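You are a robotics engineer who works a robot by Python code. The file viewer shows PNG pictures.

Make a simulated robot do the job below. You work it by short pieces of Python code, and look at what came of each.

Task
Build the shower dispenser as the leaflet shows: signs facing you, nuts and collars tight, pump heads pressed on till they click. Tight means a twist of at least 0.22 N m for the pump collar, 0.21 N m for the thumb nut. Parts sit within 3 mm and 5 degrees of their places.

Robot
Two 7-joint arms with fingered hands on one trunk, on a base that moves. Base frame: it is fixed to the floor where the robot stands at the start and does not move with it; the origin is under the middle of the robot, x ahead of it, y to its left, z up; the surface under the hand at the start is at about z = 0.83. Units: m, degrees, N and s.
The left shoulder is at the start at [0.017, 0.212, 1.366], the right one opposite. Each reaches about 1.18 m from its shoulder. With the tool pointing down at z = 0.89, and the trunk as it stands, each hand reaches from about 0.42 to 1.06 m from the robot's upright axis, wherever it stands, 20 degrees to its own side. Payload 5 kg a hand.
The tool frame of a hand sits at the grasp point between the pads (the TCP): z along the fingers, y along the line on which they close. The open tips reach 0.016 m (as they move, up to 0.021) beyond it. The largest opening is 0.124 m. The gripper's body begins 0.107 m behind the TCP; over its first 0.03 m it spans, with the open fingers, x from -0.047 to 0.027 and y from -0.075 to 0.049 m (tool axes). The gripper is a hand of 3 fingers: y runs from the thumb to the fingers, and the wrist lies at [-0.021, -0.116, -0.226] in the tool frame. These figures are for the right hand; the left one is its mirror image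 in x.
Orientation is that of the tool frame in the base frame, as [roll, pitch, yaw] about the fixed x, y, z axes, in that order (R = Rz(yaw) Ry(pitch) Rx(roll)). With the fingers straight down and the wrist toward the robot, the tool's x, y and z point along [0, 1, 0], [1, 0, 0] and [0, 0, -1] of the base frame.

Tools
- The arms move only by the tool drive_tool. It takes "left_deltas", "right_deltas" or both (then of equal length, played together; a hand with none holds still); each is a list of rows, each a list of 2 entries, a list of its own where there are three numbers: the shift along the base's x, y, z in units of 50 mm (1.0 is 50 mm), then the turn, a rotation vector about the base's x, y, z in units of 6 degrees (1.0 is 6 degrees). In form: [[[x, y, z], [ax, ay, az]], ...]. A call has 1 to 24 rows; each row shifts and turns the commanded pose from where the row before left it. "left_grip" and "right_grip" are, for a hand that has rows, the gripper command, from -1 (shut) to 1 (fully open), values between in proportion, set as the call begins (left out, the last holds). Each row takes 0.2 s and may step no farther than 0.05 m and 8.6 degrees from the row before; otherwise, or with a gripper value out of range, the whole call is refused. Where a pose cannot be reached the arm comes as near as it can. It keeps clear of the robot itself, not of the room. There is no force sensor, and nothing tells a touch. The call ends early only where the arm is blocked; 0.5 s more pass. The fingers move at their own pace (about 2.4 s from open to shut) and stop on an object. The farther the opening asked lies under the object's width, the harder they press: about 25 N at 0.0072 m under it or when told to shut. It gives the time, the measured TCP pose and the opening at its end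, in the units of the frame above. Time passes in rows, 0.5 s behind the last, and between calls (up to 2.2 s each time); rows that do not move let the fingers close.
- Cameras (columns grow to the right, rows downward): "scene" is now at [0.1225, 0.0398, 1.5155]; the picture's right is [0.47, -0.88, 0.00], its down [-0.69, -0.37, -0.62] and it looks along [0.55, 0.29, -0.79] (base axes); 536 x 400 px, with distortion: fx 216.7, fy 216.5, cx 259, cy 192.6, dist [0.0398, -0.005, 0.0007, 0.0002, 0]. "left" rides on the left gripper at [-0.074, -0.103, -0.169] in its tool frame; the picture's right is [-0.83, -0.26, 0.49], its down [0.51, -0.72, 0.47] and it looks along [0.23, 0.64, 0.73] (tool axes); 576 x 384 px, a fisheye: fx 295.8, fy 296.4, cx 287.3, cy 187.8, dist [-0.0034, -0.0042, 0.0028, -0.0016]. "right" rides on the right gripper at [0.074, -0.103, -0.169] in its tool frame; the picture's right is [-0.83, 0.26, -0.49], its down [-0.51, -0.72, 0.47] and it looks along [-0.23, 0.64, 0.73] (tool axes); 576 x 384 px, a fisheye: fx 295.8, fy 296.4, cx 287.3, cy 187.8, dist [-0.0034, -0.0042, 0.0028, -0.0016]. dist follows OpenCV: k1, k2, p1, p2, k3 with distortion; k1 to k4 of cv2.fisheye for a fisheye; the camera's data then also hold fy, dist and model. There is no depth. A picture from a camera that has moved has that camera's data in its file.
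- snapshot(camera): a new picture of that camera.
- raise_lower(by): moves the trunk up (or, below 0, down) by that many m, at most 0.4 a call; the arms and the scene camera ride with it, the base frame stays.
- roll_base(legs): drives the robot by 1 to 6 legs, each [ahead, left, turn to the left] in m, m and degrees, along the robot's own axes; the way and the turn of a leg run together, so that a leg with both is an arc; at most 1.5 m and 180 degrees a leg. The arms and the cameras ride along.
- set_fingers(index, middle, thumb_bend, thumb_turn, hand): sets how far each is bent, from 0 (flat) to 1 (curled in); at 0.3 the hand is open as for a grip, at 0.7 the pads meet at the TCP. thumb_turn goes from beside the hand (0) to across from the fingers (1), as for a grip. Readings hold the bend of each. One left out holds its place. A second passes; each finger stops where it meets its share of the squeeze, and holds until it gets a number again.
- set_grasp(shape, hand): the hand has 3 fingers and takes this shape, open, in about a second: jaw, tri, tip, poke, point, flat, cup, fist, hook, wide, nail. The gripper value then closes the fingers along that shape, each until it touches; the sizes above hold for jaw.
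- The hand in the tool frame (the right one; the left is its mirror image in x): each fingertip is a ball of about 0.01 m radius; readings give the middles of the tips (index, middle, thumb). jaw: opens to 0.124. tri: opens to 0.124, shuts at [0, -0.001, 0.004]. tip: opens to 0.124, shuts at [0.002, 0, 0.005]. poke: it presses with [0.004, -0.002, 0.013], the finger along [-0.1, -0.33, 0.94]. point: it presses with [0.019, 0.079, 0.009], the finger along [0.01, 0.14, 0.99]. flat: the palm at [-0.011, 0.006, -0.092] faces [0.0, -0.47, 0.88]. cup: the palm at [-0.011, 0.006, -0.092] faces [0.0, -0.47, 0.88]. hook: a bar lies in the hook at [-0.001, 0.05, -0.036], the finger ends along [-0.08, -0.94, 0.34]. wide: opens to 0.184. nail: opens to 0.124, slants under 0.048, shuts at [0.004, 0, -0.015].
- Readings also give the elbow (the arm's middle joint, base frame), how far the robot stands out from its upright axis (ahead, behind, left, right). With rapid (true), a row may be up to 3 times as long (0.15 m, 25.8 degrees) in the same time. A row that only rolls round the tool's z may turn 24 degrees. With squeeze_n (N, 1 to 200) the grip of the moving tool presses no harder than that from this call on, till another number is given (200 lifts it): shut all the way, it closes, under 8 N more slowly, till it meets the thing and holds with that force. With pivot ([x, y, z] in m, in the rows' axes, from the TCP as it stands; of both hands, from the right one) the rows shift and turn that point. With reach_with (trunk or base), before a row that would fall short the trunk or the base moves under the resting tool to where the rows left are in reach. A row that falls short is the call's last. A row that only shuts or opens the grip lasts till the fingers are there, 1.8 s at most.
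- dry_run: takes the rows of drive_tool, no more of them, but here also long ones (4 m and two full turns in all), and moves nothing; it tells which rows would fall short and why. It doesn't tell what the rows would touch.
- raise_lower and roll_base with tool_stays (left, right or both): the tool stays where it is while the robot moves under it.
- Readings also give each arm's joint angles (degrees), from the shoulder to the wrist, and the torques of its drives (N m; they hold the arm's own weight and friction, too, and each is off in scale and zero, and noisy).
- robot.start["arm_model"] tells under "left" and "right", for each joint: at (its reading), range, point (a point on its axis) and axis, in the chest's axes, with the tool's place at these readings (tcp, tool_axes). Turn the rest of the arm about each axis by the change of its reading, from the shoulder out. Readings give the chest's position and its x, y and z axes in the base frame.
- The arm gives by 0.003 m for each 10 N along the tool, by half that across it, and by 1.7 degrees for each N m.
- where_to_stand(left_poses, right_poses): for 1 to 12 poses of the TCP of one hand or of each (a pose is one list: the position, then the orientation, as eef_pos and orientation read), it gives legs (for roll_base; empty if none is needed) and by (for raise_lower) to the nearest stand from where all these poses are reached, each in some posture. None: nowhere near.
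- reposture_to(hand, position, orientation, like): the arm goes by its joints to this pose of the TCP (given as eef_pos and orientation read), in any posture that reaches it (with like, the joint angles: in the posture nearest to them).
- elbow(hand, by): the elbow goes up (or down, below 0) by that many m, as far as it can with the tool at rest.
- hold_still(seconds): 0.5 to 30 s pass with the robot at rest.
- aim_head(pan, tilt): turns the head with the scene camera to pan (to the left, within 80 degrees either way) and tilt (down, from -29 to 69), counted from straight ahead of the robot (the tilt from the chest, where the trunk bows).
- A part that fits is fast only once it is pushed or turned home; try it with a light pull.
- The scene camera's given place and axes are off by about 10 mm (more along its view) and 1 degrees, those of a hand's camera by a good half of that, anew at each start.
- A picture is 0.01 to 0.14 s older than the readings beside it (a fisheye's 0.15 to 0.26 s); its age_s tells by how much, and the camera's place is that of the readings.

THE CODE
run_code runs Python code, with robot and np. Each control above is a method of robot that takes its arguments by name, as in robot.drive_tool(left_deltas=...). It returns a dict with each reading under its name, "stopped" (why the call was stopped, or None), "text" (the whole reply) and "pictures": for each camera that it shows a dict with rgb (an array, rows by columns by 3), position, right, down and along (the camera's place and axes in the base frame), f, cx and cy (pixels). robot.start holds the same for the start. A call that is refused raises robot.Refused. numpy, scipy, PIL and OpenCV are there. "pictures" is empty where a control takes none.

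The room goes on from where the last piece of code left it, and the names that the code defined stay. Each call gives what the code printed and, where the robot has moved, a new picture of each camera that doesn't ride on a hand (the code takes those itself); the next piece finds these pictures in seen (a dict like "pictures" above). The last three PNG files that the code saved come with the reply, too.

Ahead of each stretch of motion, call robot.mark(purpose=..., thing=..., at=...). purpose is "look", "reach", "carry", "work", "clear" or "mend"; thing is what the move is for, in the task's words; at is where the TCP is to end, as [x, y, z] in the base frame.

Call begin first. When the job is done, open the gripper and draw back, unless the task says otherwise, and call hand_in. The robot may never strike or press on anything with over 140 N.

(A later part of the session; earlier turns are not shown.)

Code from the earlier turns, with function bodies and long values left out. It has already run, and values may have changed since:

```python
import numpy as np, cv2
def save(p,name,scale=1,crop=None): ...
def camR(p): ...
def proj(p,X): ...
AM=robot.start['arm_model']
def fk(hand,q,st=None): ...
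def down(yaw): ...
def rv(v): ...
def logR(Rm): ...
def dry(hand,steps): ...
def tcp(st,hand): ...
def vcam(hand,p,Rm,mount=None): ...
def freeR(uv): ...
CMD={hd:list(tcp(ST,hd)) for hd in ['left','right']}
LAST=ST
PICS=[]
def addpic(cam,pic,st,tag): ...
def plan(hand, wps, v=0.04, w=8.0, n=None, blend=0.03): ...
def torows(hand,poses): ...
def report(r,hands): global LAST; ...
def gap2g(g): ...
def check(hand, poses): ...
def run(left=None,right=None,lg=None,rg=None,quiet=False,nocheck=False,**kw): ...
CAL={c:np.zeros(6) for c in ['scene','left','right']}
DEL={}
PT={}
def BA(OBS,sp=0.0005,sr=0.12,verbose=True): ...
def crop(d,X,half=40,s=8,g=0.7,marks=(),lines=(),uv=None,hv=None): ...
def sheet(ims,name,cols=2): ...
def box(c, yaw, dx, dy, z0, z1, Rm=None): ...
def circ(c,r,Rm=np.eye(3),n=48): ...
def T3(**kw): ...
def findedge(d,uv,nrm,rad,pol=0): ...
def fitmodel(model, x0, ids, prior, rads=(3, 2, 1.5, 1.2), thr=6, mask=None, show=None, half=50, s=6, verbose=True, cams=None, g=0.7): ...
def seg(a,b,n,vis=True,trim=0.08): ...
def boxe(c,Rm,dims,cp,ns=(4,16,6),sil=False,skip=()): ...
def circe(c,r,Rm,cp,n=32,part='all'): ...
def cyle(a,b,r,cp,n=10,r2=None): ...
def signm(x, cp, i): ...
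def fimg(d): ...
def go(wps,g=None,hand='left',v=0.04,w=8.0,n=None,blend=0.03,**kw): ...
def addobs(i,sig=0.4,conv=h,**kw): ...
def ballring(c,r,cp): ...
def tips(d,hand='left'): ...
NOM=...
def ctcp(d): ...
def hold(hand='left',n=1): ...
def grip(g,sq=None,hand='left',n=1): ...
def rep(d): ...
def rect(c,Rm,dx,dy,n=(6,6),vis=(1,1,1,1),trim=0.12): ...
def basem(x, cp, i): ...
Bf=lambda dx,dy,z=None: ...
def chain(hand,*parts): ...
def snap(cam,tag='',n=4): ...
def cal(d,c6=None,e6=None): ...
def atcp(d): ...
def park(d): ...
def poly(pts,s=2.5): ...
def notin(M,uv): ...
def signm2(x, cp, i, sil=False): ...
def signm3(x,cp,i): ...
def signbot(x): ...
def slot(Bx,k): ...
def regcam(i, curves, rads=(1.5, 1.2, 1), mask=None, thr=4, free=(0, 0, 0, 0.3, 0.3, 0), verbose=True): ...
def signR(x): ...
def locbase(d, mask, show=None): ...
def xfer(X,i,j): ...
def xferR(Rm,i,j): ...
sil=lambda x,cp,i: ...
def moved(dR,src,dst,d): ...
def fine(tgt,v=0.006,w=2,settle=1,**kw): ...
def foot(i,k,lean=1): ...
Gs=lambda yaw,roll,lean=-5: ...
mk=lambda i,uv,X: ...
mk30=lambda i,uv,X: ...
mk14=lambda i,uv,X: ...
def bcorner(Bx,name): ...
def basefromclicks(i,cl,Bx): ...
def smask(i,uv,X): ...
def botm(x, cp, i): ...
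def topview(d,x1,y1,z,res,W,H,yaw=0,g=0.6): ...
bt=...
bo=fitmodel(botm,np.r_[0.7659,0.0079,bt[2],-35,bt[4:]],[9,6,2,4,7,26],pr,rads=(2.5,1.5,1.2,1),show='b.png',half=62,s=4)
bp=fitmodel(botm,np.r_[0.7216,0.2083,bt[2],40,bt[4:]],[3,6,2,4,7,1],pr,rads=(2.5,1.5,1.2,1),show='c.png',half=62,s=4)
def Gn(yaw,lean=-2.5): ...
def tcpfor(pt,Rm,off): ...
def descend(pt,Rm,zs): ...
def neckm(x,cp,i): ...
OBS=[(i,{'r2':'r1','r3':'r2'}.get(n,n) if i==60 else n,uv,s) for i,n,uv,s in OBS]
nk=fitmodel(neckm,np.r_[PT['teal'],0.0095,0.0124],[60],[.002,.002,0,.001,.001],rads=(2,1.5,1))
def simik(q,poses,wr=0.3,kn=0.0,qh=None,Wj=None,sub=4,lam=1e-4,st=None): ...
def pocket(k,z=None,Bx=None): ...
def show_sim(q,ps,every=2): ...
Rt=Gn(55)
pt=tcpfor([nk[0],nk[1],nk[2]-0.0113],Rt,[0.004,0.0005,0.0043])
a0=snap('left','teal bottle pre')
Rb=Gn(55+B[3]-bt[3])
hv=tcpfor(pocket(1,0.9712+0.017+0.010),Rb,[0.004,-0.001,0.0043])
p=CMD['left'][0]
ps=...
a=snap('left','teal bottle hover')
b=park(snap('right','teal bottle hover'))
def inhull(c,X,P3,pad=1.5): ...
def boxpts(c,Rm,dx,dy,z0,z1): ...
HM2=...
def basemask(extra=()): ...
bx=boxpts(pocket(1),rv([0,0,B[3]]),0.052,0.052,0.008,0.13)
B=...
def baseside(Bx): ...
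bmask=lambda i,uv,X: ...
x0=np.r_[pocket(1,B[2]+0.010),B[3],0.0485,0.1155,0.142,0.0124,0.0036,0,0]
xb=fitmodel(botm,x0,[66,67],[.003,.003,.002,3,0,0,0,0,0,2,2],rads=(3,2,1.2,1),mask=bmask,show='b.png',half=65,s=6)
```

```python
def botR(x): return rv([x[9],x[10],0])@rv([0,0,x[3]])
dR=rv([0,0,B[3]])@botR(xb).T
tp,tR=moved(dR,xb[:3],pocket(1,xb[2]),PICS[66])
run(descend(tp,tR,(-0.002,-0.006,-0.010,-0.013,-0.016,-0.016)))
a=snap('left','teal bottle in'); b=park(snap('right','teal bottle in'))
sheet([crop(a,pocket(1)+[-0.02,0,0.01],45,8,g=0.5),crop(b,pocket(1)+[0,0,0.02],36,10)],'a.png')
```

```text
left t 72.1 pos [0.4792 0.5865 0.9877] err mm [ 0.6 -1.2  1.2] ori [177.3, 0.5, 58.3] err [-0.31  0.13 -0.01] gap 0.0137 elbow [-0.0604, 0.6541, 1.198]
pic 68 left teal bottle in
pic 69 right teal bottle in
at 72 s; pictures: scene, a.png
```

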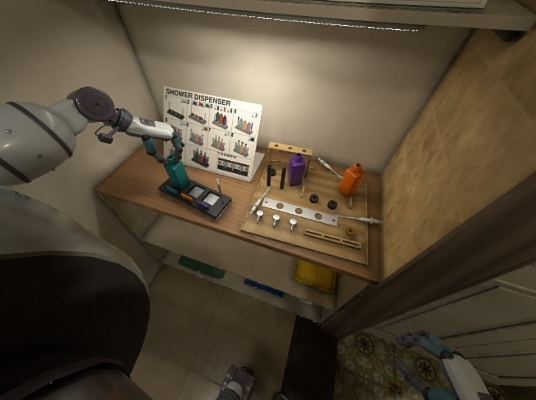

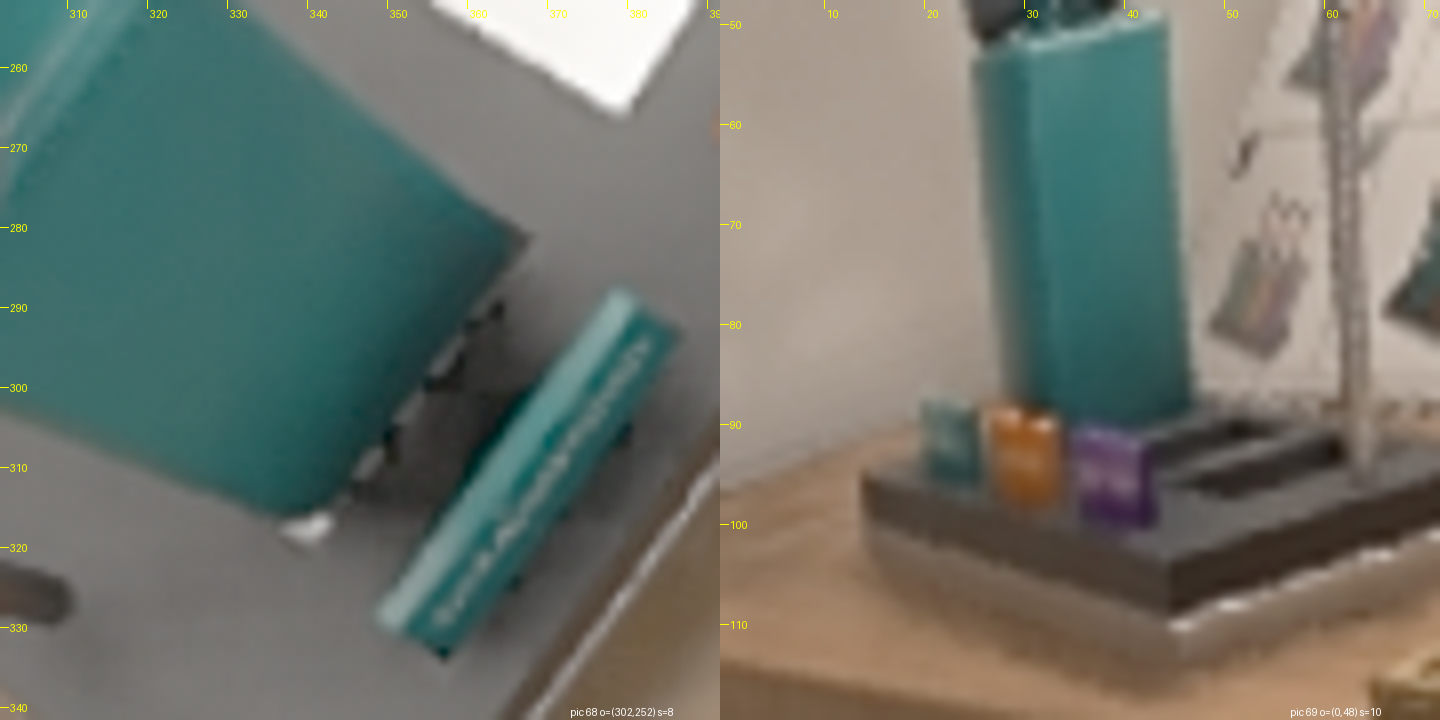

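```python
def floorm(x,cp,i):
    Rm=rv([0,0,B[3]]); L=[]
    for k in (0,-1): L+=rect(pocket(k,B[2]-x[0]),Rm,B[7],B[7],(8,8),vis=(0,1,0,0),trim=0.2)
    return L
dep=fitmodel(floorm,[0.013],[66],[0.003],rads=(2,1.2,1))[0]
p,Rm=CMD['left']
zseat=0.975+(B[2]-dep)-0.8405; print(zseat)
run([(np.r_[p[:2],z],Rm) for z in np.linspace(p[2],zseat-0.0005,4)[1:]]+[(np.r_[p[:2],zseat-0.0005],Rm)])
```

```text
fit [0.0131] 
 sd [0.0003] n [16] med px 0.03
0.978891933102279
left t 73.4 pos [0.4791 0.5867 0.9808] err mm [ 0.5 -1.   2.4] ori [177.3, 0.2, 58.3] err [-0.06 -0.03 -0.01] gap 0.0136 elbow [-0.0569, 0.6539, 1.1949]
at 73 s; pictures: scene
```

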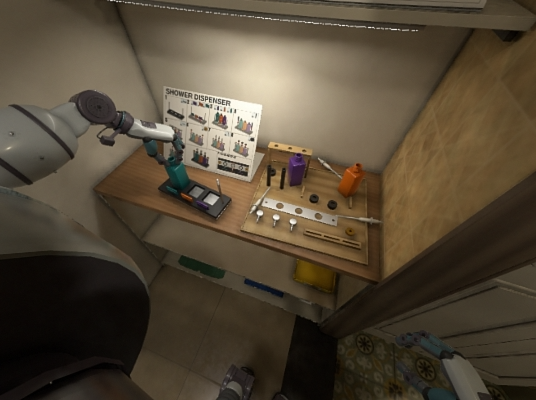

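```python
robot.mark(purpose='clear',thing='teal bottle',at=[0.479,0.587,1.02])
grip(0.045)
a=snap('left','teal bottle released')
def swivel(q,dz_target):
    # move along self-motion until elbow z = target (towards lower)
    q=np.array(q,float); p,Rm,pts,axs=fk('left',q,LAST)
    for i in range(400):
        pp,RR,pts,axs=fk('left',q,LAST)
        if pts[3][2]<=dz_target: break
        J=np.vstack([np.cross(axs,pp-pts).T,axs.T]); n=np.linalg.svd(J)[2][-1]
        dz=sum(np.cross(axs[k],pts[3]-pts[k])[2]*n[k] for k in range(3))
        q=simik(q-np.sign(dz)*n*1.0,[(p,Rm)],sub=1)[-1][0]
    return q
bo=fitmodel(botm,bo,[9,6,2,60,63],[.003,.003,.002,4,0,0,0,0,0,0,0],rads=(2.5,1.5,1.2,1))
bp=fitmodel(botm,bp,[3,6,2,4,1,60],[.003,.003,.002,4,0,0,0,0,0,0,0],rads=(2.5,1.5,1.2,1))
print(PT['orange'],PT['purple'])
Ro=Gn(50); po=tcpfor(PT['orange']-[0,0,0.0113],Ro,[0.004,-0.001,0.0043])
p,Rm=CMD['left']
ps=plan('left',[(p+[0,0,0.055],None),([0.56,0.45,1.035],Gn(60)),([0.66,0.2,1.035],Gn(55)),(po+[0,0,0.055],Ro),(po+[0,0,0.025],None)],v=0.045,blend=0.02)+descend(po,Ro,(0.012,0.003,0,0))
q=LAST['left_joint angles']; o=show_sim(q,ps,3)
q2=swivel(q,1.05); print(q2); o=show_sim(q2,ps,3)
```

```text
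left t 75.1 pos [0.4782 0.588  0.9795] err mm [-0.4  0.3  1.1] ori [177.3, 0.4, 58.3] err [-0.23  0.08 -0.01] gap 0.0509 elbow [-0.0581, 0.6533, 1.197]
tips [[-0.0085, 0.0318, 0.0045], [0.0142, 0.0321, 0.005], [0.0003, -0.0394, 0.0036]] bend [0.56, 0.56, 0.52, 1.0]
pic 70 left teal bottle released
fit [  0.7644   0.006    0.841  -33.5126   0.0473   0.1159   0.1422   0.0121   0.0019   0.       0.    ] 
 sd [0.0001 0.0001 0.0001 0.2881 0.     0.     0.     0.     0.     0.     0.    ] n [96, 85, 97, 92, 75] med px 0.22
fit [ 0.7206  0.2068  0.8408 40.2913  0.0487  0.1143  0.1425  0.0123  0.0037  0.      0.    ] 
 sd [0.0001 0.0001 0.0001 0.2372 0.     0.     0.     0.     0.     0.     0.    ] n [89, 97, 92, 93, 95, 78] med px 0.24
[0.7659 0.006  0.9832] [0.7213 0.2067 0.9826]
0 [0.479 0.588 1.   ] 58 [-23  66  34 107  92 -60 -34] [-0.06  0.66  1.2 ] 0.0
3 [0.528 0.505 1.034] 59 [-18  76  24 113  88 -52 -18] [-0.    0.68  1.26] 0.0
6 [0.585 0.388 1.035] 59 [-30 110  15 116  88 -20   8] [0.15 0.66 1.48] 0.0
9 [0.633 0.267 1.035] 56 [-45 124  30 115  69 -19  36] [0.27 0.6  1.5 ] 0.0
12 [0.687 0.148 1.034] 54 [-54 137  41 109  65 -21  47] [0.36 0.52 1.5 ] 0.0
15 [0.748 0.033 1.032] 51 [-65 146  55  98  72 -27  40] [0.42 0.45 1.45] 0.0079
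18 [0.764 0.002 0.988] 50 [-65 146  52  99  63 -21  48] [0.42 0.45 1.45] 0.0519
21 [0.764 0.002 0.976] 50 [-65 146  50 100  61 -20  51] [0.42 0.46 1.45] 0.0577
[ -1.71    45.7991  33.2254 105.8002  75.4791 -82.5029 -38.728 ]
0 [0.479 0.588 1.   ] 58 [ -1  47  34 107  76 -84 -37] [-0.02  0.58  1.06] 0.0
3 [0.528 0.505 1.034] 59 [  7  49  23 113  72 -83 -24] [0.03 0.58 1.06] 0.0
6 [0.585 0.388 1.035] 59 [ 20  46   5 116  62 -82 -12] [0.11 0.56 1.05] 0.0
9 [0.633 0.267 1.035] 56 [ 32  38  -9 115  53 -85  -5] [0.19 0.5  1.03] 0.0
12 [0.687 0.148 1.034] 54 [ 42  28 -21 109  45 -86  -2] [0.27 0.43 1.02] 0.0
15 [0.748 0.033 1.032] 51 [ 51  17 -29  97  40 -83  -3] [0.34 0.34 1.04] 0.0
18 [0.764 0.002 0.988] 50 [ 50  15 -31  91  38 -79  -4] [0.34 0.31 1.03] 0.0
21 [0.764 0.002 0.976] 50 [ 49  15 -31  91  37 -77  -5] [0.33 0.31 1.02] 0.0
at 75 s; pictures: scene
```

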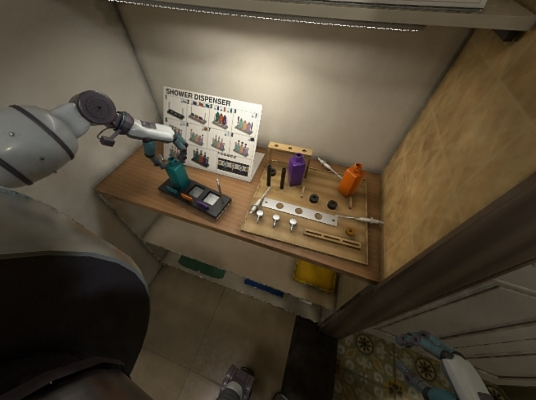

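```python
p,Rm=CMD['left']
go([(p+[0,0,0.05],None)],v=0.03,blend=0.002,quiet=True)
r=robot.elbow(hand='left',by=1.07-LAST['left_elbow'][2]); report(r,['left']); print(r['left_joint angles'])
def segd(P,a,b):
    t=np.clip((P-a)@(b-a)/((b-a)@(b-a)),0,1); return np.linalg.norm(P-(a+t[:,None]*(b-a)),axis=1)
TOPZ=[0.99]
def clear(q):
    p,Rm,pts,axs=fk('left',q,LAST); el,wr=pts[3],pts[5]
    P=np.array([pocket(k,TOPZ[0]) for k in(-1,0,1)]+[pocket(s*1.75,0.99) for s in(-1,1)]+[[0.786,0.393,1.095],[0.72,0.85,1.095]])
    d1=segd(P,el,wr).min()-0.08
    F=np.linspace(el,wr,8); u=F[:,0]*0.987+F[:,1]*0.16; r=np.linspace(0.09,0.06,8)
    d2=(np.hypot(np.clip(0.69-u,0,None),np.clip(1.355-F[:,2],0,None))-r).min()
    w=-F[:,0]*0.16+F[:,1]*0.987
    d3=(0.83-w-r).min(); d4=(np.hypot(np.clip(0.44-u,0,None),np.clip(F[:,2]-0.87,0,None))-r).min()
    return np.array([d1,d2,d3,d4])
def vet(ps,q=None,verbose=True):
    o=simik(LAST['left_joint angles'] if q is None else q,ps); C=np.array([clear(a[0]) for a in o]); Q=np.array([a[0] for a in o]); lo,hi=np.array(AM['left']['range']).T
    if verbose: print('rows',len(ps),'clear asm/shelf/wall/table',C.min(0).round(3),'err',round(max(a[2] for a in o),4),'margin',np.minimum(Q-lo,hi-Q).min(0).round(),'end',Q[-1].round(),o[-1][1].round(2))
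    return C.min()>0.005 and max(a[2] for a in o)<0.003
p,Rm=CMD['left']
ps=plan('left',[([0.56,0.45,1.035],Gn(60)),([0.66,0.2,1.035],Gn(55)),(po+[0,0,0.055],Ro),(po+[0,0,0.025],None)],v=0.045,blend=0.02)+descend(po,Ro,(0.012,0.003,0,0))
assert vet(ps)
robot.mark(purpose='reach',thing='orange bottle',at=po.tolist())
run(ps,lg=gap2g(0.05))
a0=snap('left','orange bottle pre'); b=park(snap('right','orange bottle pre'))
save(a0,'l.png',2.5)
nk=fitmodel(neckm,np.r_[PT['orange'],0.0095,0.0124],[a0['id']],[.002,.002,0,.001,.001],rads=(2.5,1.5,1))
def intool(X,d):
    t,M=NOM['left']; c=cal(d); Rm=camR(c)@rv(CAL['left'][3:]).T@M.T; pa=c['position']-camR(c)@rv(CAL['left'][3:]).T@(CAL['left'][:3])-Rm@t
    return Rm.T@(np.array(X)-pa)
print(intool(nk[:3]-[0,0,0.0113],a0))
```

```text
left t 78.2 pos [0.4793 0.5883 1.0296] err mm [0.7 0.6 1.2] ori [177.3, 0.1, 58.2] err [ 0.03 -0.08 -0.11] gap 0.0475 elbow [-0.0129, 0.584, 1.0676]
[-0.6, 48.9, 35.0, 107.7, 77.7, -85.2, -35.0]
rows 21 clear asm/shelf/wall/table [0.062 0.044 0.161 0.075] err 0.0 margin [ 67.  38. 115.  28.  88.  29. 139.] end [ 50.  15. -32.  91.  37. -77.  -5.] [0.34 0.32 1.02]
left t 82.5 pos [0.7635 0.0017 0.9774] err mm [-0.5 -0.7  1.2] ori [177.6, 0.0, 50.3] err [0.06 0.08 0.3 ] gap 0.0505 elbow [0.3385, 0.3206, 1.0226]
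pic 71 left orange bottle pre
pic 72 right orange bottle pre
fit [0.7655 0.0055 0.9832 0.0095 0.0127] 
 sd [0.0001 0.0001 0.     0.0001 0.0002] n [48] med px 0.18
[ 0.0039 -0.0011  0.005 ]
at 83 s; pictures: scene, l.png
```

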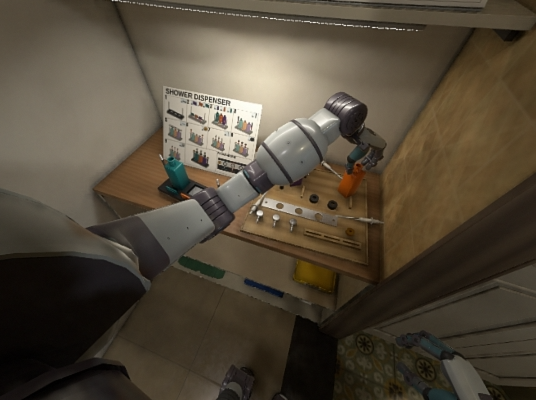

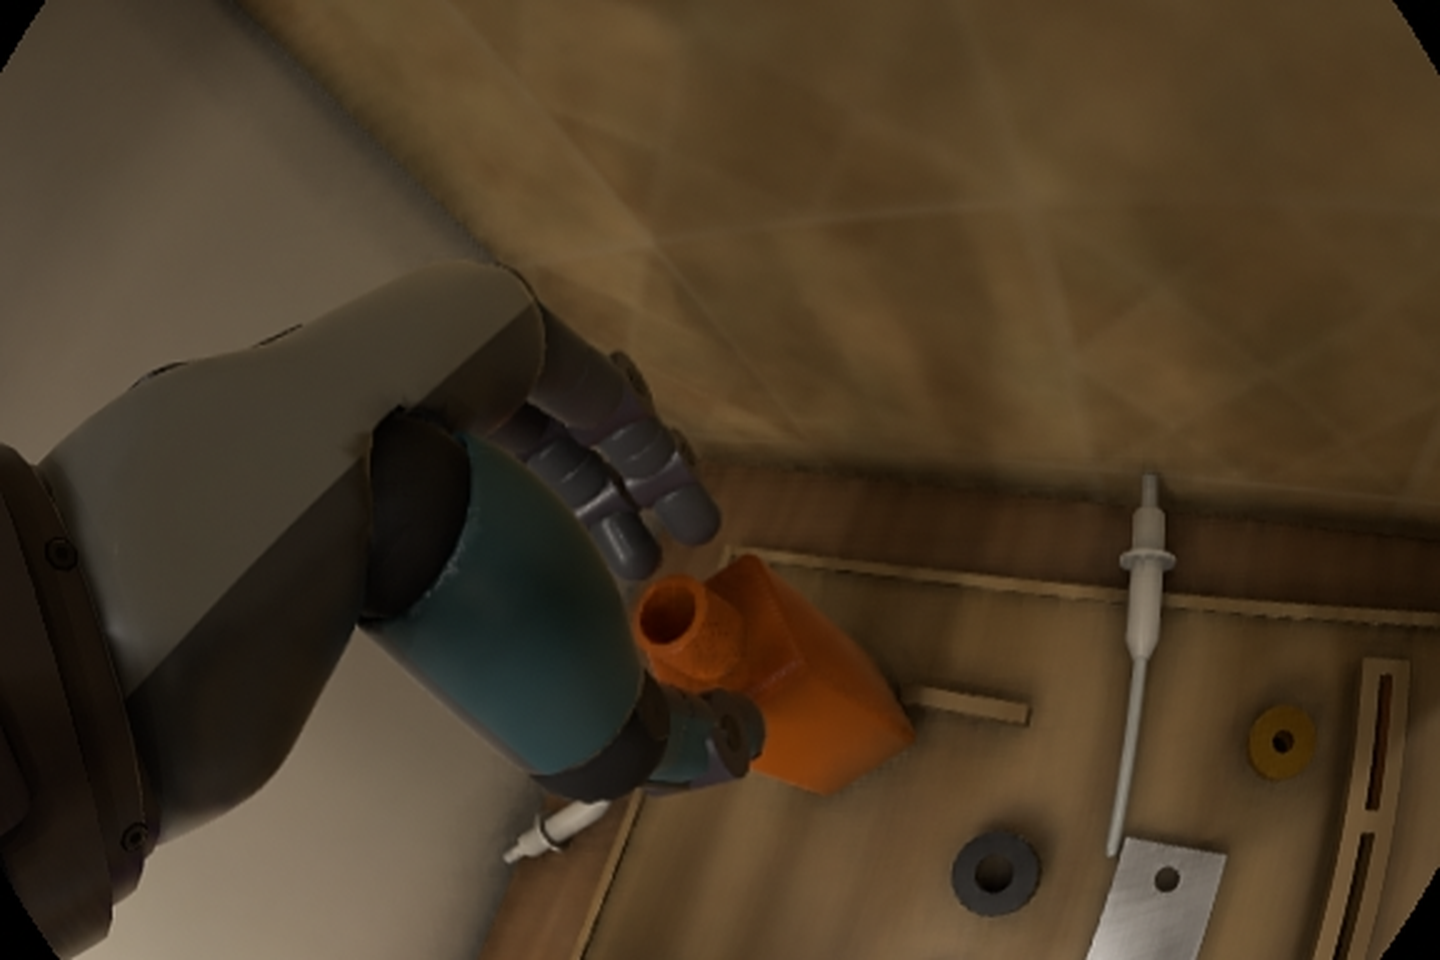

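```python
grip(0,25)
a=snap('left','orange bottle gripped')
Rb=Gn(50+B[3]-bo[3]); hv=tcpfor(pocket(0,0.9719+0.017+0.008),Rb,[0.004,-0.001,0.0043])
p=CMD['left'][0]
ps=chain('left',([(p+[0,0,0.012],None)],dict(v=0.012,blend=0.0005)),([(p+[-0.005,0,0.045],None),([0.61,0.12,1.03],Gn(68)),([0.565,0.30,1.03],Gn(80)),([0.56,0.48,1.03],Rb),(hv+[0.005,-0.002,0.028],Rb),(hv+[0,0,0.015],None)],dict(v=0.04)))+descend(hv,Rb,(0.006,0,0))
assert vet(ps)
robot.mark(purpose='carry',thing='orange bottle',at=(hv-[0,0,0.022]).tolist())
run(ps)
def botcheck(k,others,tag):
    a=snap('left',tag); b=park(snap('right',tag)); RB=rv([0,0,B[3]])
    occ=[boxpts(pocket(j),RB,0.052,0.052,0.0,0.135) for j in others+[k]]
    regcam(a['id'],lambda cp,i:basem(B,cp,i),rads=(2.5,1.5,1.2,1),mask=basemask(occ),free=(.001,.001,.001,.15,.15,.15))
    regcam(b['id'],baseside(B))
    x0=np.r_[pocket(k,B[2]+0.009),B[3],0.0485,0.1155,0.142,0.0124,0.0036,0,0]
    xb=fitmodel(botm,x0,[a['id'],b['id']],[.003,.003,.002,3,0,0,0,0,0,2,2],rads=(3,2,1.2,1),mask=bmask,show='b.png',half=65,s=6)
    print('offset',xb[:3]-pocket(k),'yaw',xb[3]-B[3]); return a,xb
a,xb=botcheck(0,[1],'orange bottle hover')
```

```text
left t 84.4 pos [0.7637 0.0015 0.9778] err mm [-0.3 -0.9  1.6] ori [177.6, 0.0, 50.3] err [0.06 0.08 0.3 ] gap 0.0193 elbow [0.3372, 0.3169, 1.026]
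tips [[-0.009, 0.0144, 0.0049], [0.016, 0.0161, 0.0041], [0.0005, -0.025, 0.005]] bend [0.67, 0.66, 0.61, 1.0]
pic 73 left orange bottle gripped
rows 24 clear asm/shelf/wall/table [0.07  0.057 0.181 0.074] err 0.0 margin [ 61.  38. 115.  15. 108.  23. 154.] end [ -5.  43.  30. 123.  55. -79.  -3.] [-0.04  0.55  1.03]
left t 89.4 pos [0.4802 0.5128 1.0016] err mm [ 0.1 -1.3  0.4] ori [177.4, -0.2, 82.9] err [ 0.19 -0.12 -0.07] gap 0.0153 elbow [-0.0404, 0.5464, 1.03]
pic 74 left orange bottle hover
pic 75 right orange bottle hover
reg 74 [-0.0001  0.0013  0.0028  0.056   0.009  -0.1901] n 69 med 0.1354795026860218
reg 75 [ 0.      0.      0.      0.0365 -0.0153  0.    ] n 59 med 0.14744192050468116
fit [ 0.481   0.5184  0.866  -3.1329  0.0485  0.1155  0.142   0.0124  0.0036 -0.555  -1.0339] 
 sd [0.0003 0.0002 0.0004 0.631  0.     0.     0.     0.     0.     0.2823 0.3962] n [59, 64] med px 0.26
offset [0.0013 0.0003 0.0085] yaw -2.5868723646195586
at 89 s; pictures: scene, b.png
```

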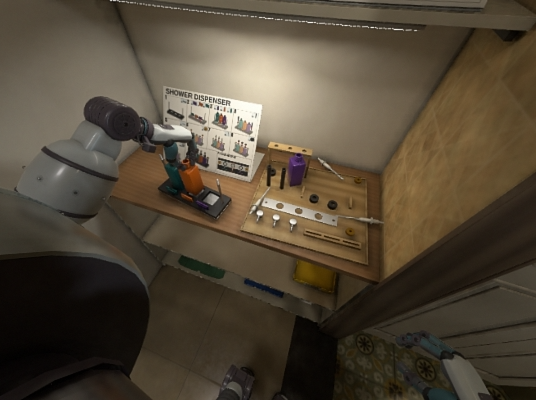

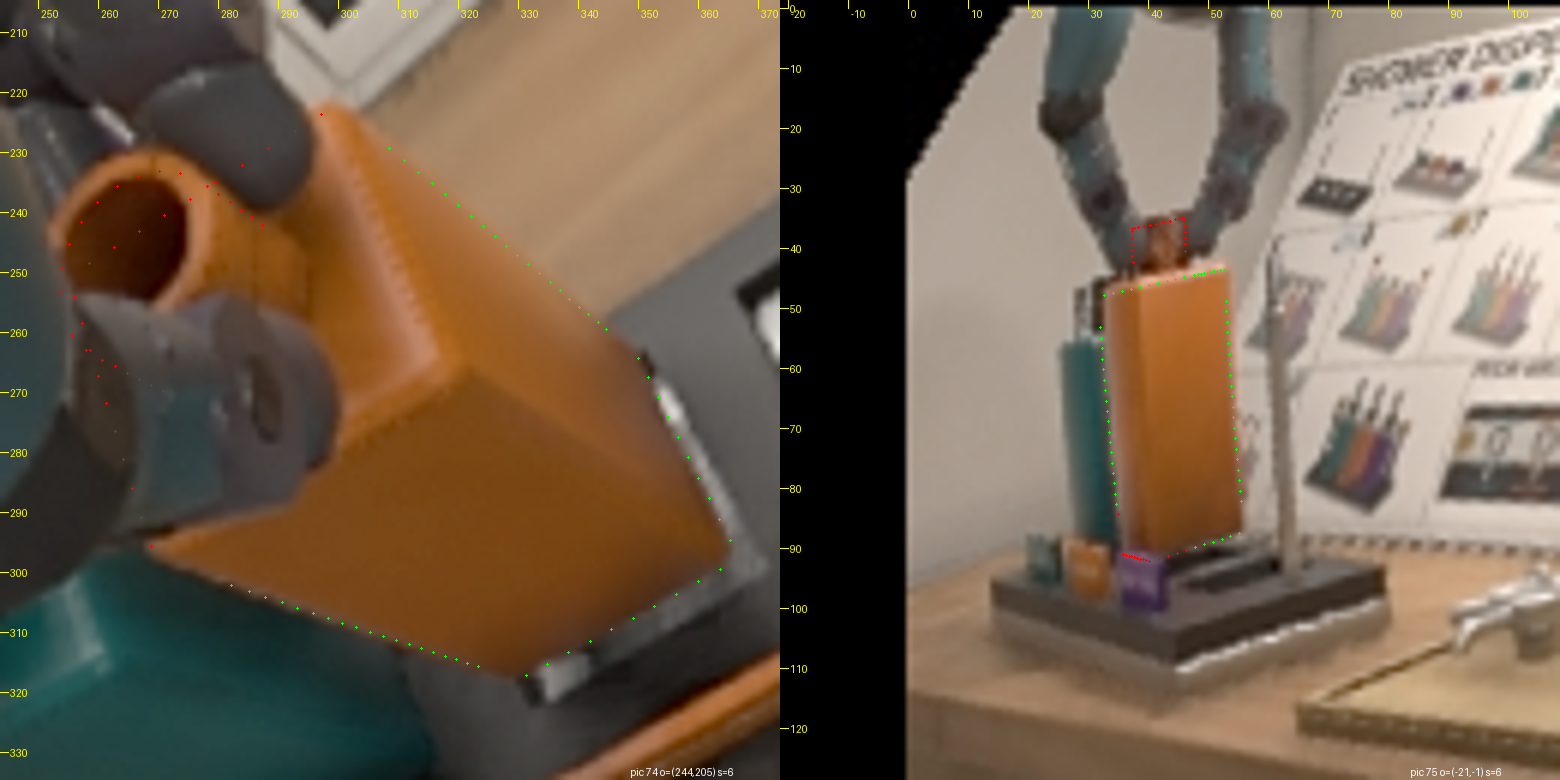

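```python
HM3=poly([(0,440),(130,365),(270,335),(430,250),(510,255),(560,310),(640,380),(720,500),(745,560),(735,610),(700,590),(680,560),(635,570),(640,632),(745,632),(765,680),(750,730),(640,780),(560,790),(370,640),(300,770),(150,860),(110,960),(0,960)])
def botm2(x,cp,i):
    L=botm(x,cp,i); Rm=botR(x)
    if PICS[i]['cam']=='left':
        L=L[:-3]; L=[(a,b,c&(a[:,2]<x[2]+x[5]-0.003)) for a,b,c in L]
        L.append(circe(np.array(x[:3])+Rm[:,2]*x[6],0.0095,Rm,cp,40))
    return L
bmask=lambda i,uv,X:notin(HM3,uv) if PICS[i]['cam']=='left' else (X[:,2]>B[2]+0.03)&(X[:,2]<0.98)|((X[:,0]>B[0]-0.005)&(X[:,2]<0.9))
def botfit(k,others,a,b,x0=None):
    RB=rv([0,0,B[3]]); occ=[boxpts(pocket(j),RB,0.052,0.052,0.0,0.135) for j in others+[k]]
    DEL.pop(a['id'],None)
    regcam(a['id'],lambda cp,i:basem(B,cp,i),rads=(2.5,1.5,1.2,1),mask=basemask(occ),free=(.0007,.0007,.0004,.15,.15,.15))
    if x0 is None: x0=np.r_[pocket(k,B[2]+0.009),B[3],0.0487,0.1155,0.142,0.0124,0.004,0,0]
    xb=fitmodel(botm2,x0,[a['id'],b['id']],[.003,.003,.002,3,0.0003,0,0,0,0.0005,2,2],rads=(3,2,1.2,1),mask=bmask,show='b.png',half=65,s=6)
    print('offset',xb[:3]-pocket(k),'yaw',xb[3]-B[3]); return xb
xb=botfit(0,[1],PICS[74],PICS[75])
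```

```text
reg 74 [-0.0001  0.0009  0.0026  0.0345 -0.031  -0.1544] n 69 med 0.13516742304816148
fit [ 0.4805  0.5182  0.8681 -2.4741  0.0487  0.1155  0.142   0.0124  0.0025 -0.7945  0.2131] 
 sd [0.0003 0.0002 0.0006 0.4784 0.0003 0.     0.     0.     0.0006 0.1123 0.1854] n [80, 42] med px 0.15
offset [0.0007 0.0001 0.0106] yaw -1.9280394049033114
at 89 s; pictures: b.png
```

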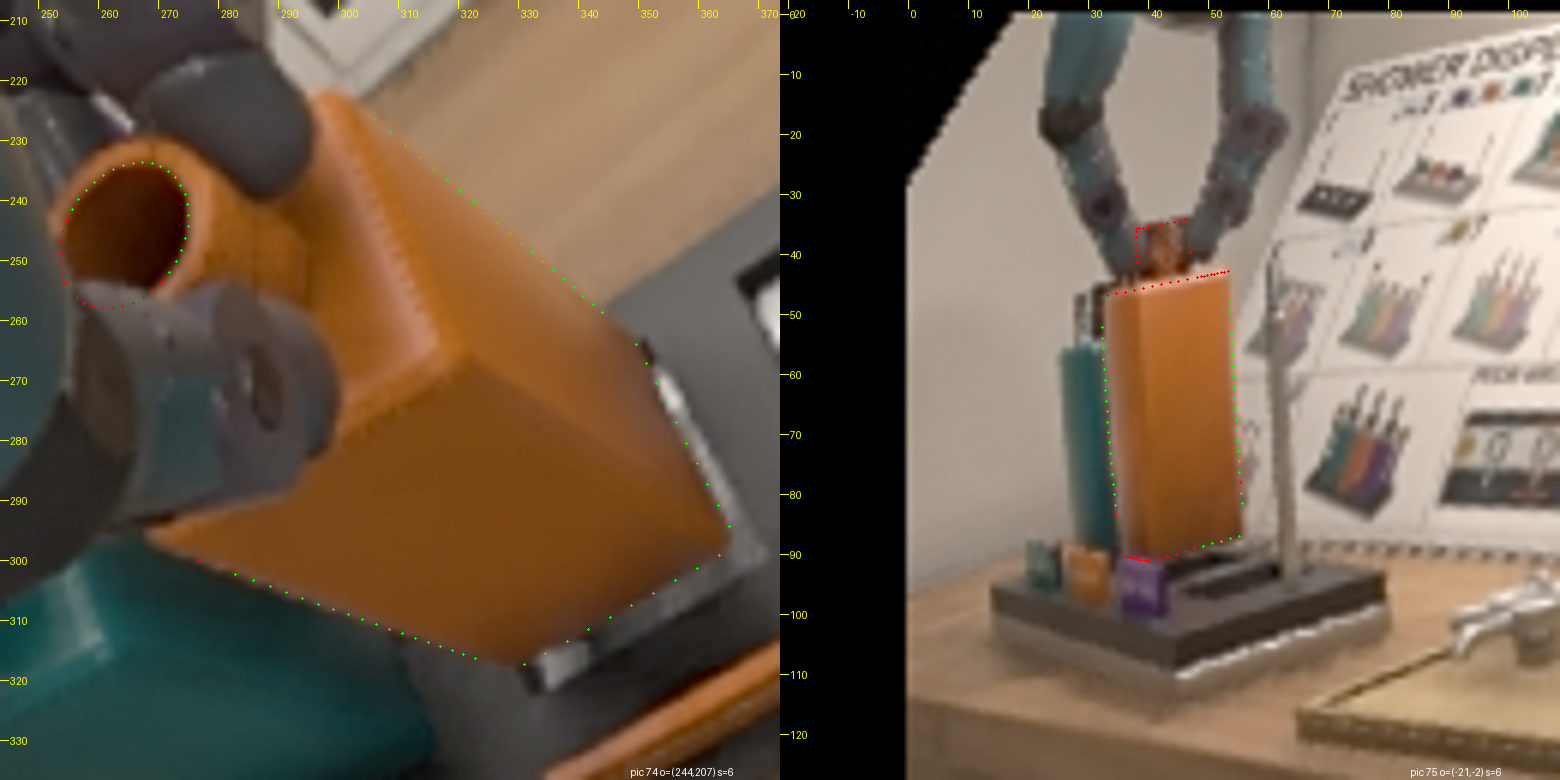

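```python
def zerr(): return LAST['left_eef_pos'][2]-CMD['left'][0][2]
def seatbottle(k,xb,a,zseat):
    dR=rv([0,0,B[3]])@botR(xb).T
    tp,tR=moved(dR,xb[:3],pocket(k,xb[2]),a)
    run(descend(tp,tR,(-0.002,-0.006,-0.010,-0.0145,-0.0145)))
    if zerr()>0.0035: print('not free'); return False
    p,Rm=CMD['left']
    run([(np.r_[p[:2],z],Rm) for z in np.linspace(p[2],zseat,4)[1:]]+[(np.r_[p[:2],zseat],Rm)]); return True
ok=seatbottle(0,xb,PICS[74],0.9792)
a=snap('left','orange bottle in'); b=park(snap('right','orange bottle in'))
sheet([crop(a,pocket(0)+[-0.02,0,0.01],45,8,g=0.5),crop(b,pocket(0)+[0,0,0.06],45,8)],'a.png')
```

```text
left t 90.7 pos [0.4783 0.5112 0.9872] err mm [-0.7 -0.8  0.5] ori [177.3, -0.8, 84.8] err [-0.02 -0.08 -0.1 ] gap 0.0153 elbow [-0.0472, 0.5385, 1.0203]
left t 91.9 pos [0.4783 0.5106 0.9826] err mm [-0.7 -1.4  3.4] ori [177.3, -0.9, 84.8] err [ 0.08 -0.09 -0.1 ] gap 0.015 elbow [-0.0523, 0.5368, 1.0183]
pic 76 left orange bottle in
pic 77 right orange bottle in
at 92 s; pictures: scene, a.png
```

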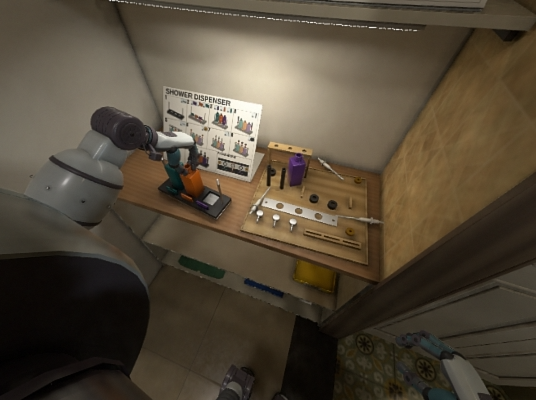

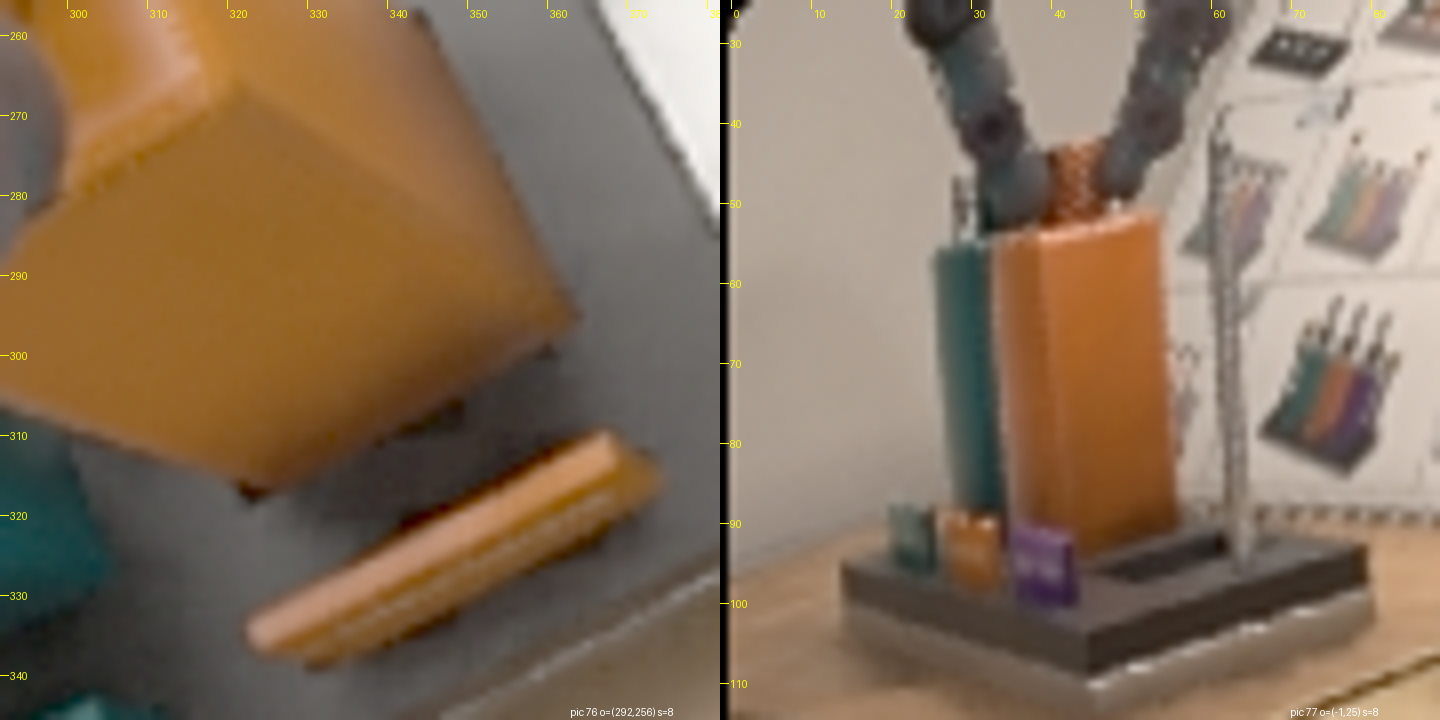

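```python
robot.mark(purpose='clear',thing='orange bottle',at=[0.479,0.512,1.03])
grip(0.045)
Rp=Gn(50); pp=tcpfor(PT['purple']-[0,0,0.011],Rp,[0.004,-0.002,0.0043])
p,Rm=CMD['left']
ps=plan('left',[(p+[0,0,0.06],None),([0.60,0.36,1.04],Gn(65)),(pp+[0,0,0.06],Rp),(pp+[0,0,0.025],None)],v=0.04,blend=0.02)+descend(pp,Rp,(0.012,0.003,0,0))
assert vet(ps)
robot.mark(purpose='reach',thing='purple bottle',at=pp.tolist())
run(ps,lg=gap2g(0.047))
a0=snap('left','purple bottle pre'); b=park(snap('right','purple bottle pre'))
save(a0,'l.png',2.5); crop(b,pocket(0)+[0,0,0.06],45,8).save('a.png')
nk=fitmodel(neckm,np.r_[PT['purple'],0.0095,0.0124],[a0['id']],[.002,.002,0,.001,.001],rads=(2.5,1.5,1))
print(intool(nk[:3]-[0,0,0.0113],a0))
```

```text
left t 93.5 pos [0.48   0.5108 0.9803] err mm [ 1.  -1.2  1.1] ori [177.4, -0.8, 84.8] err [-0.01  0.02 -0.1 ] gap 0.0453 elbow [-0.0523, 0.5368, 1.0183]
tips [[-0.008, 0.0322, 0.0054], [0.0161, 0.0318, 0.0043], [-0.0002, -0.0345, 0.0037]] bend [0.56, 0.56, 0.56, 1.0]
rows 18 clear asm/shelf/wall/table [0.043 0.041 0.183 0.103] err 0.0 margin [ 61.  54. 116.  19. 108.  31. 158.] end [ 41.  31. -20.  99.  51. -78. -14.] [0.26 0.45 1.02]
left t 97.2 pos [0.7209 0.2017 0.9767] err mm [ 0.8 -0.8  0.7] ori [177.5, 0.2, 49.8] err [-0.15  0.13 -0.2 ] gap 0.0472 elbow [0.2603, 0.4484, 1.0264]
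pic 78 left purple bottle pre
pic 79 right purple bottle pre
fit [0.7207 0.2076 0.9826 0.0095 0.0125] 
 sd [0.0001 0.0001 0.     0.0001 0.0001] n [47] med px 0.07
[ 0.0044 -0.0045  0.005 ]
at 97 s; pictures: scene, l.png, a.png
```

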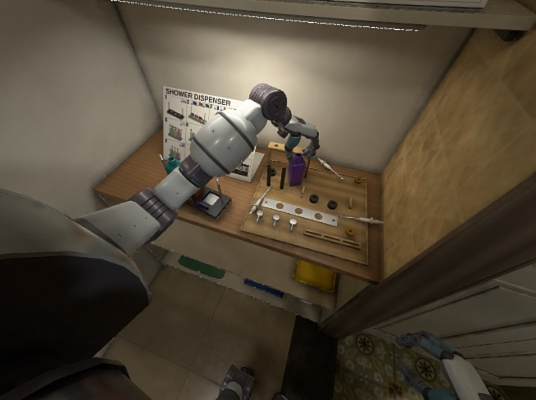

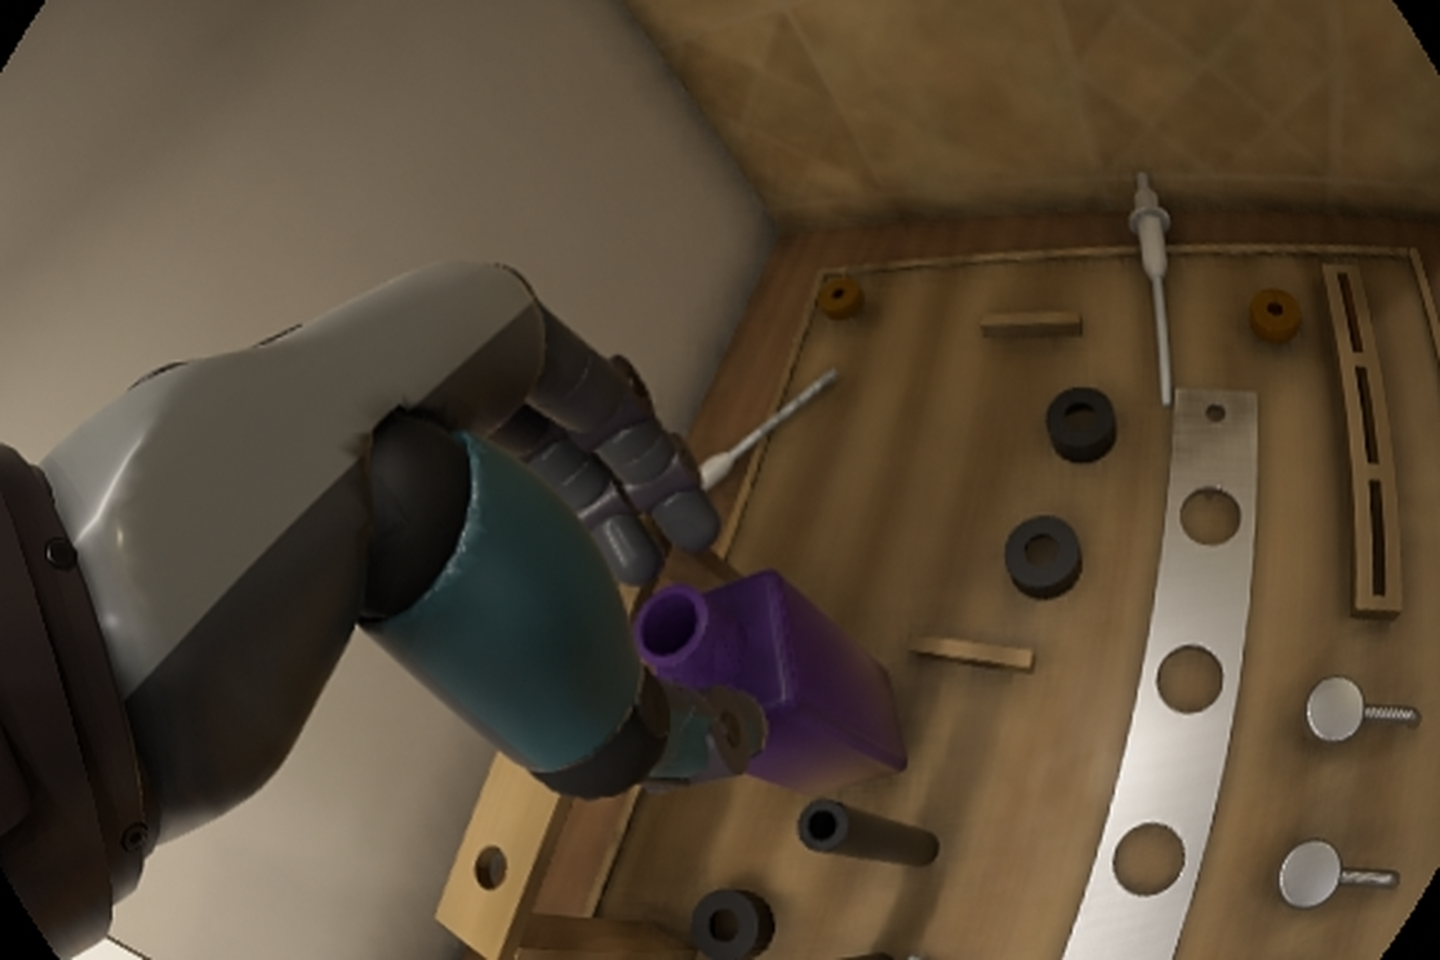

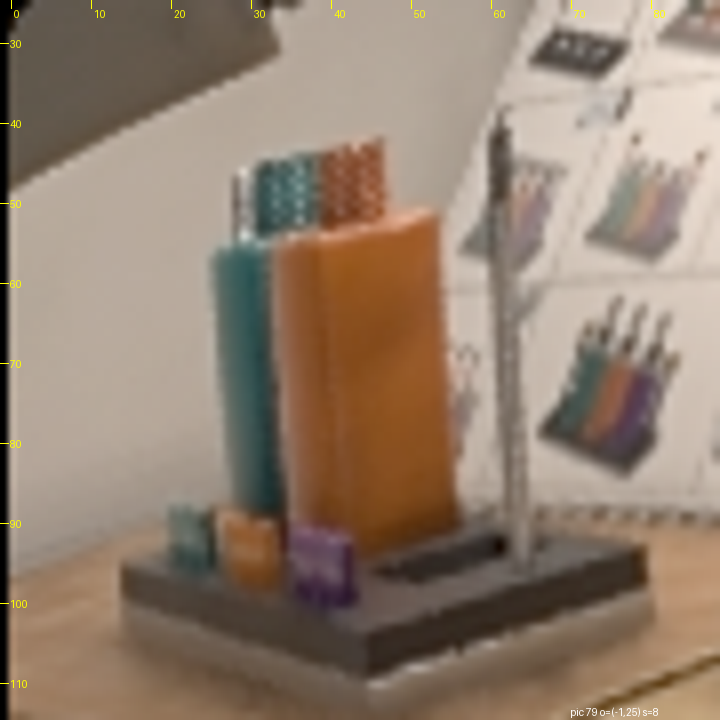

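```python
addobs(78,nut2=(838,293),nut=(1274,309),holeR=(1215,412),h3=(1210,515),h2=(1189,679),h1=(1148,858),col3=(1080,415),col2=(1041,551),sl2=(822,825),r2=(490,867),head3=(1334,709),head2=(1309,874),col1=(724,924))
grip(0,25)
a=snap('left','purple bottle gripped')
Rb=Gn(50+90+B[3]-bp[3]); hv=tcpfor(pocket(-1,0.9716+0.017+0.008),Rb,[0.004,-0.003,0.0043])
p=CMD['left'][0]
ps=chain('left',([(p+[0,0,0.012],None)],dict(v=0.012,blend=0.0005)),([(p+[-0.008,-0.012,0.04],None),([0.675,0.145,1.025],Gn(58)),([0.585,0.16,1.03],Gn(75)),([0.562,0.30,1.03],Gn(92)),([0.558,0.435,1.03],Rb),(hv+[0.005,0,0.028],Rb),(hv+[0,0,0.015],None)],dict(v=0.042,blend=0.02)))+descend(hv,Rb,(0.006,0,0))
assert vet(ps)
robot.mark(purpose='carry',thing='purple bottle',at=(hv-[0,0,0.020]).tolist())
run(ps)
a=snap('left','purple bottle hover'); b=park(snap('right','purple bottle hover')); regcam(b['id'],baseside(B))
xb=botfit(-1,[1,0],a,b); save(a,'l.png',2.5)
```

```text
left t 99.1 pos [0.721  0.2017 0.977 ] err mm [ 0.9 -0.8  1. ] ori [177.4, 0.2, 49.8] err [-0.22  0.05 -0.2 ] gap 0.0154 elbow [0.2603, 0.4484, 1.0264]
tips [[-0.0078, 0.0154, 0.0045], [0.0162, 0.0159, 0.0047], [-0.0014, -0.0197, 0.0032]] bend [0.66, 0.66, 0.64, 1.0]
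pic 80 left purple bottle gripped
rows 20 clear asm/shelf/wall/table [0.047 0.065 0.202 0.098] err 0.0 margin [ 64.  52. 125.  11. 112.  21. 143.] end [ -2.  41.  20. 133.  35. -85.  23.] [-0.03  0.53  1.01]
left t 103.4 pos [0.4813 0.4414 1.0042] err mm [-1.2 -1.3  3.2] ori [177.3, 0.0, 99.0] err [ 0.03 -0.2  -0.16] gap 0.0139 elbow [-0.0248, 0.5327, 1.0094]
pic 81 left purple bottle hover
pic 82 right purple bottle hover
reg 82 [ 0.      0.      0.      0.0137 -0.0184  0.    ] n 55 med 0.1446333058851007
reg 81 [ 0.0012  0.0002 -0.0001 -0.0101 -0.1851 -0.2497] n 43 med 0.13311563056344405
fit [ 0.4818  0.4423  0.8674  3.2854  0.0492  0.1155  0.142   0.0124  0.0038 -2.192   0.3645] 
 sd [0.0004 0.0004 0.0008 0.8134 0.0004 0.     0.     0.     0.0006 0.1893 0.2496] n [72, 44] med px 0.19
offset [ 0.0028 -0.004   0.0099] yaw 3.831490348413784
at 103 s; pictures: scene, b.png, l.png
```

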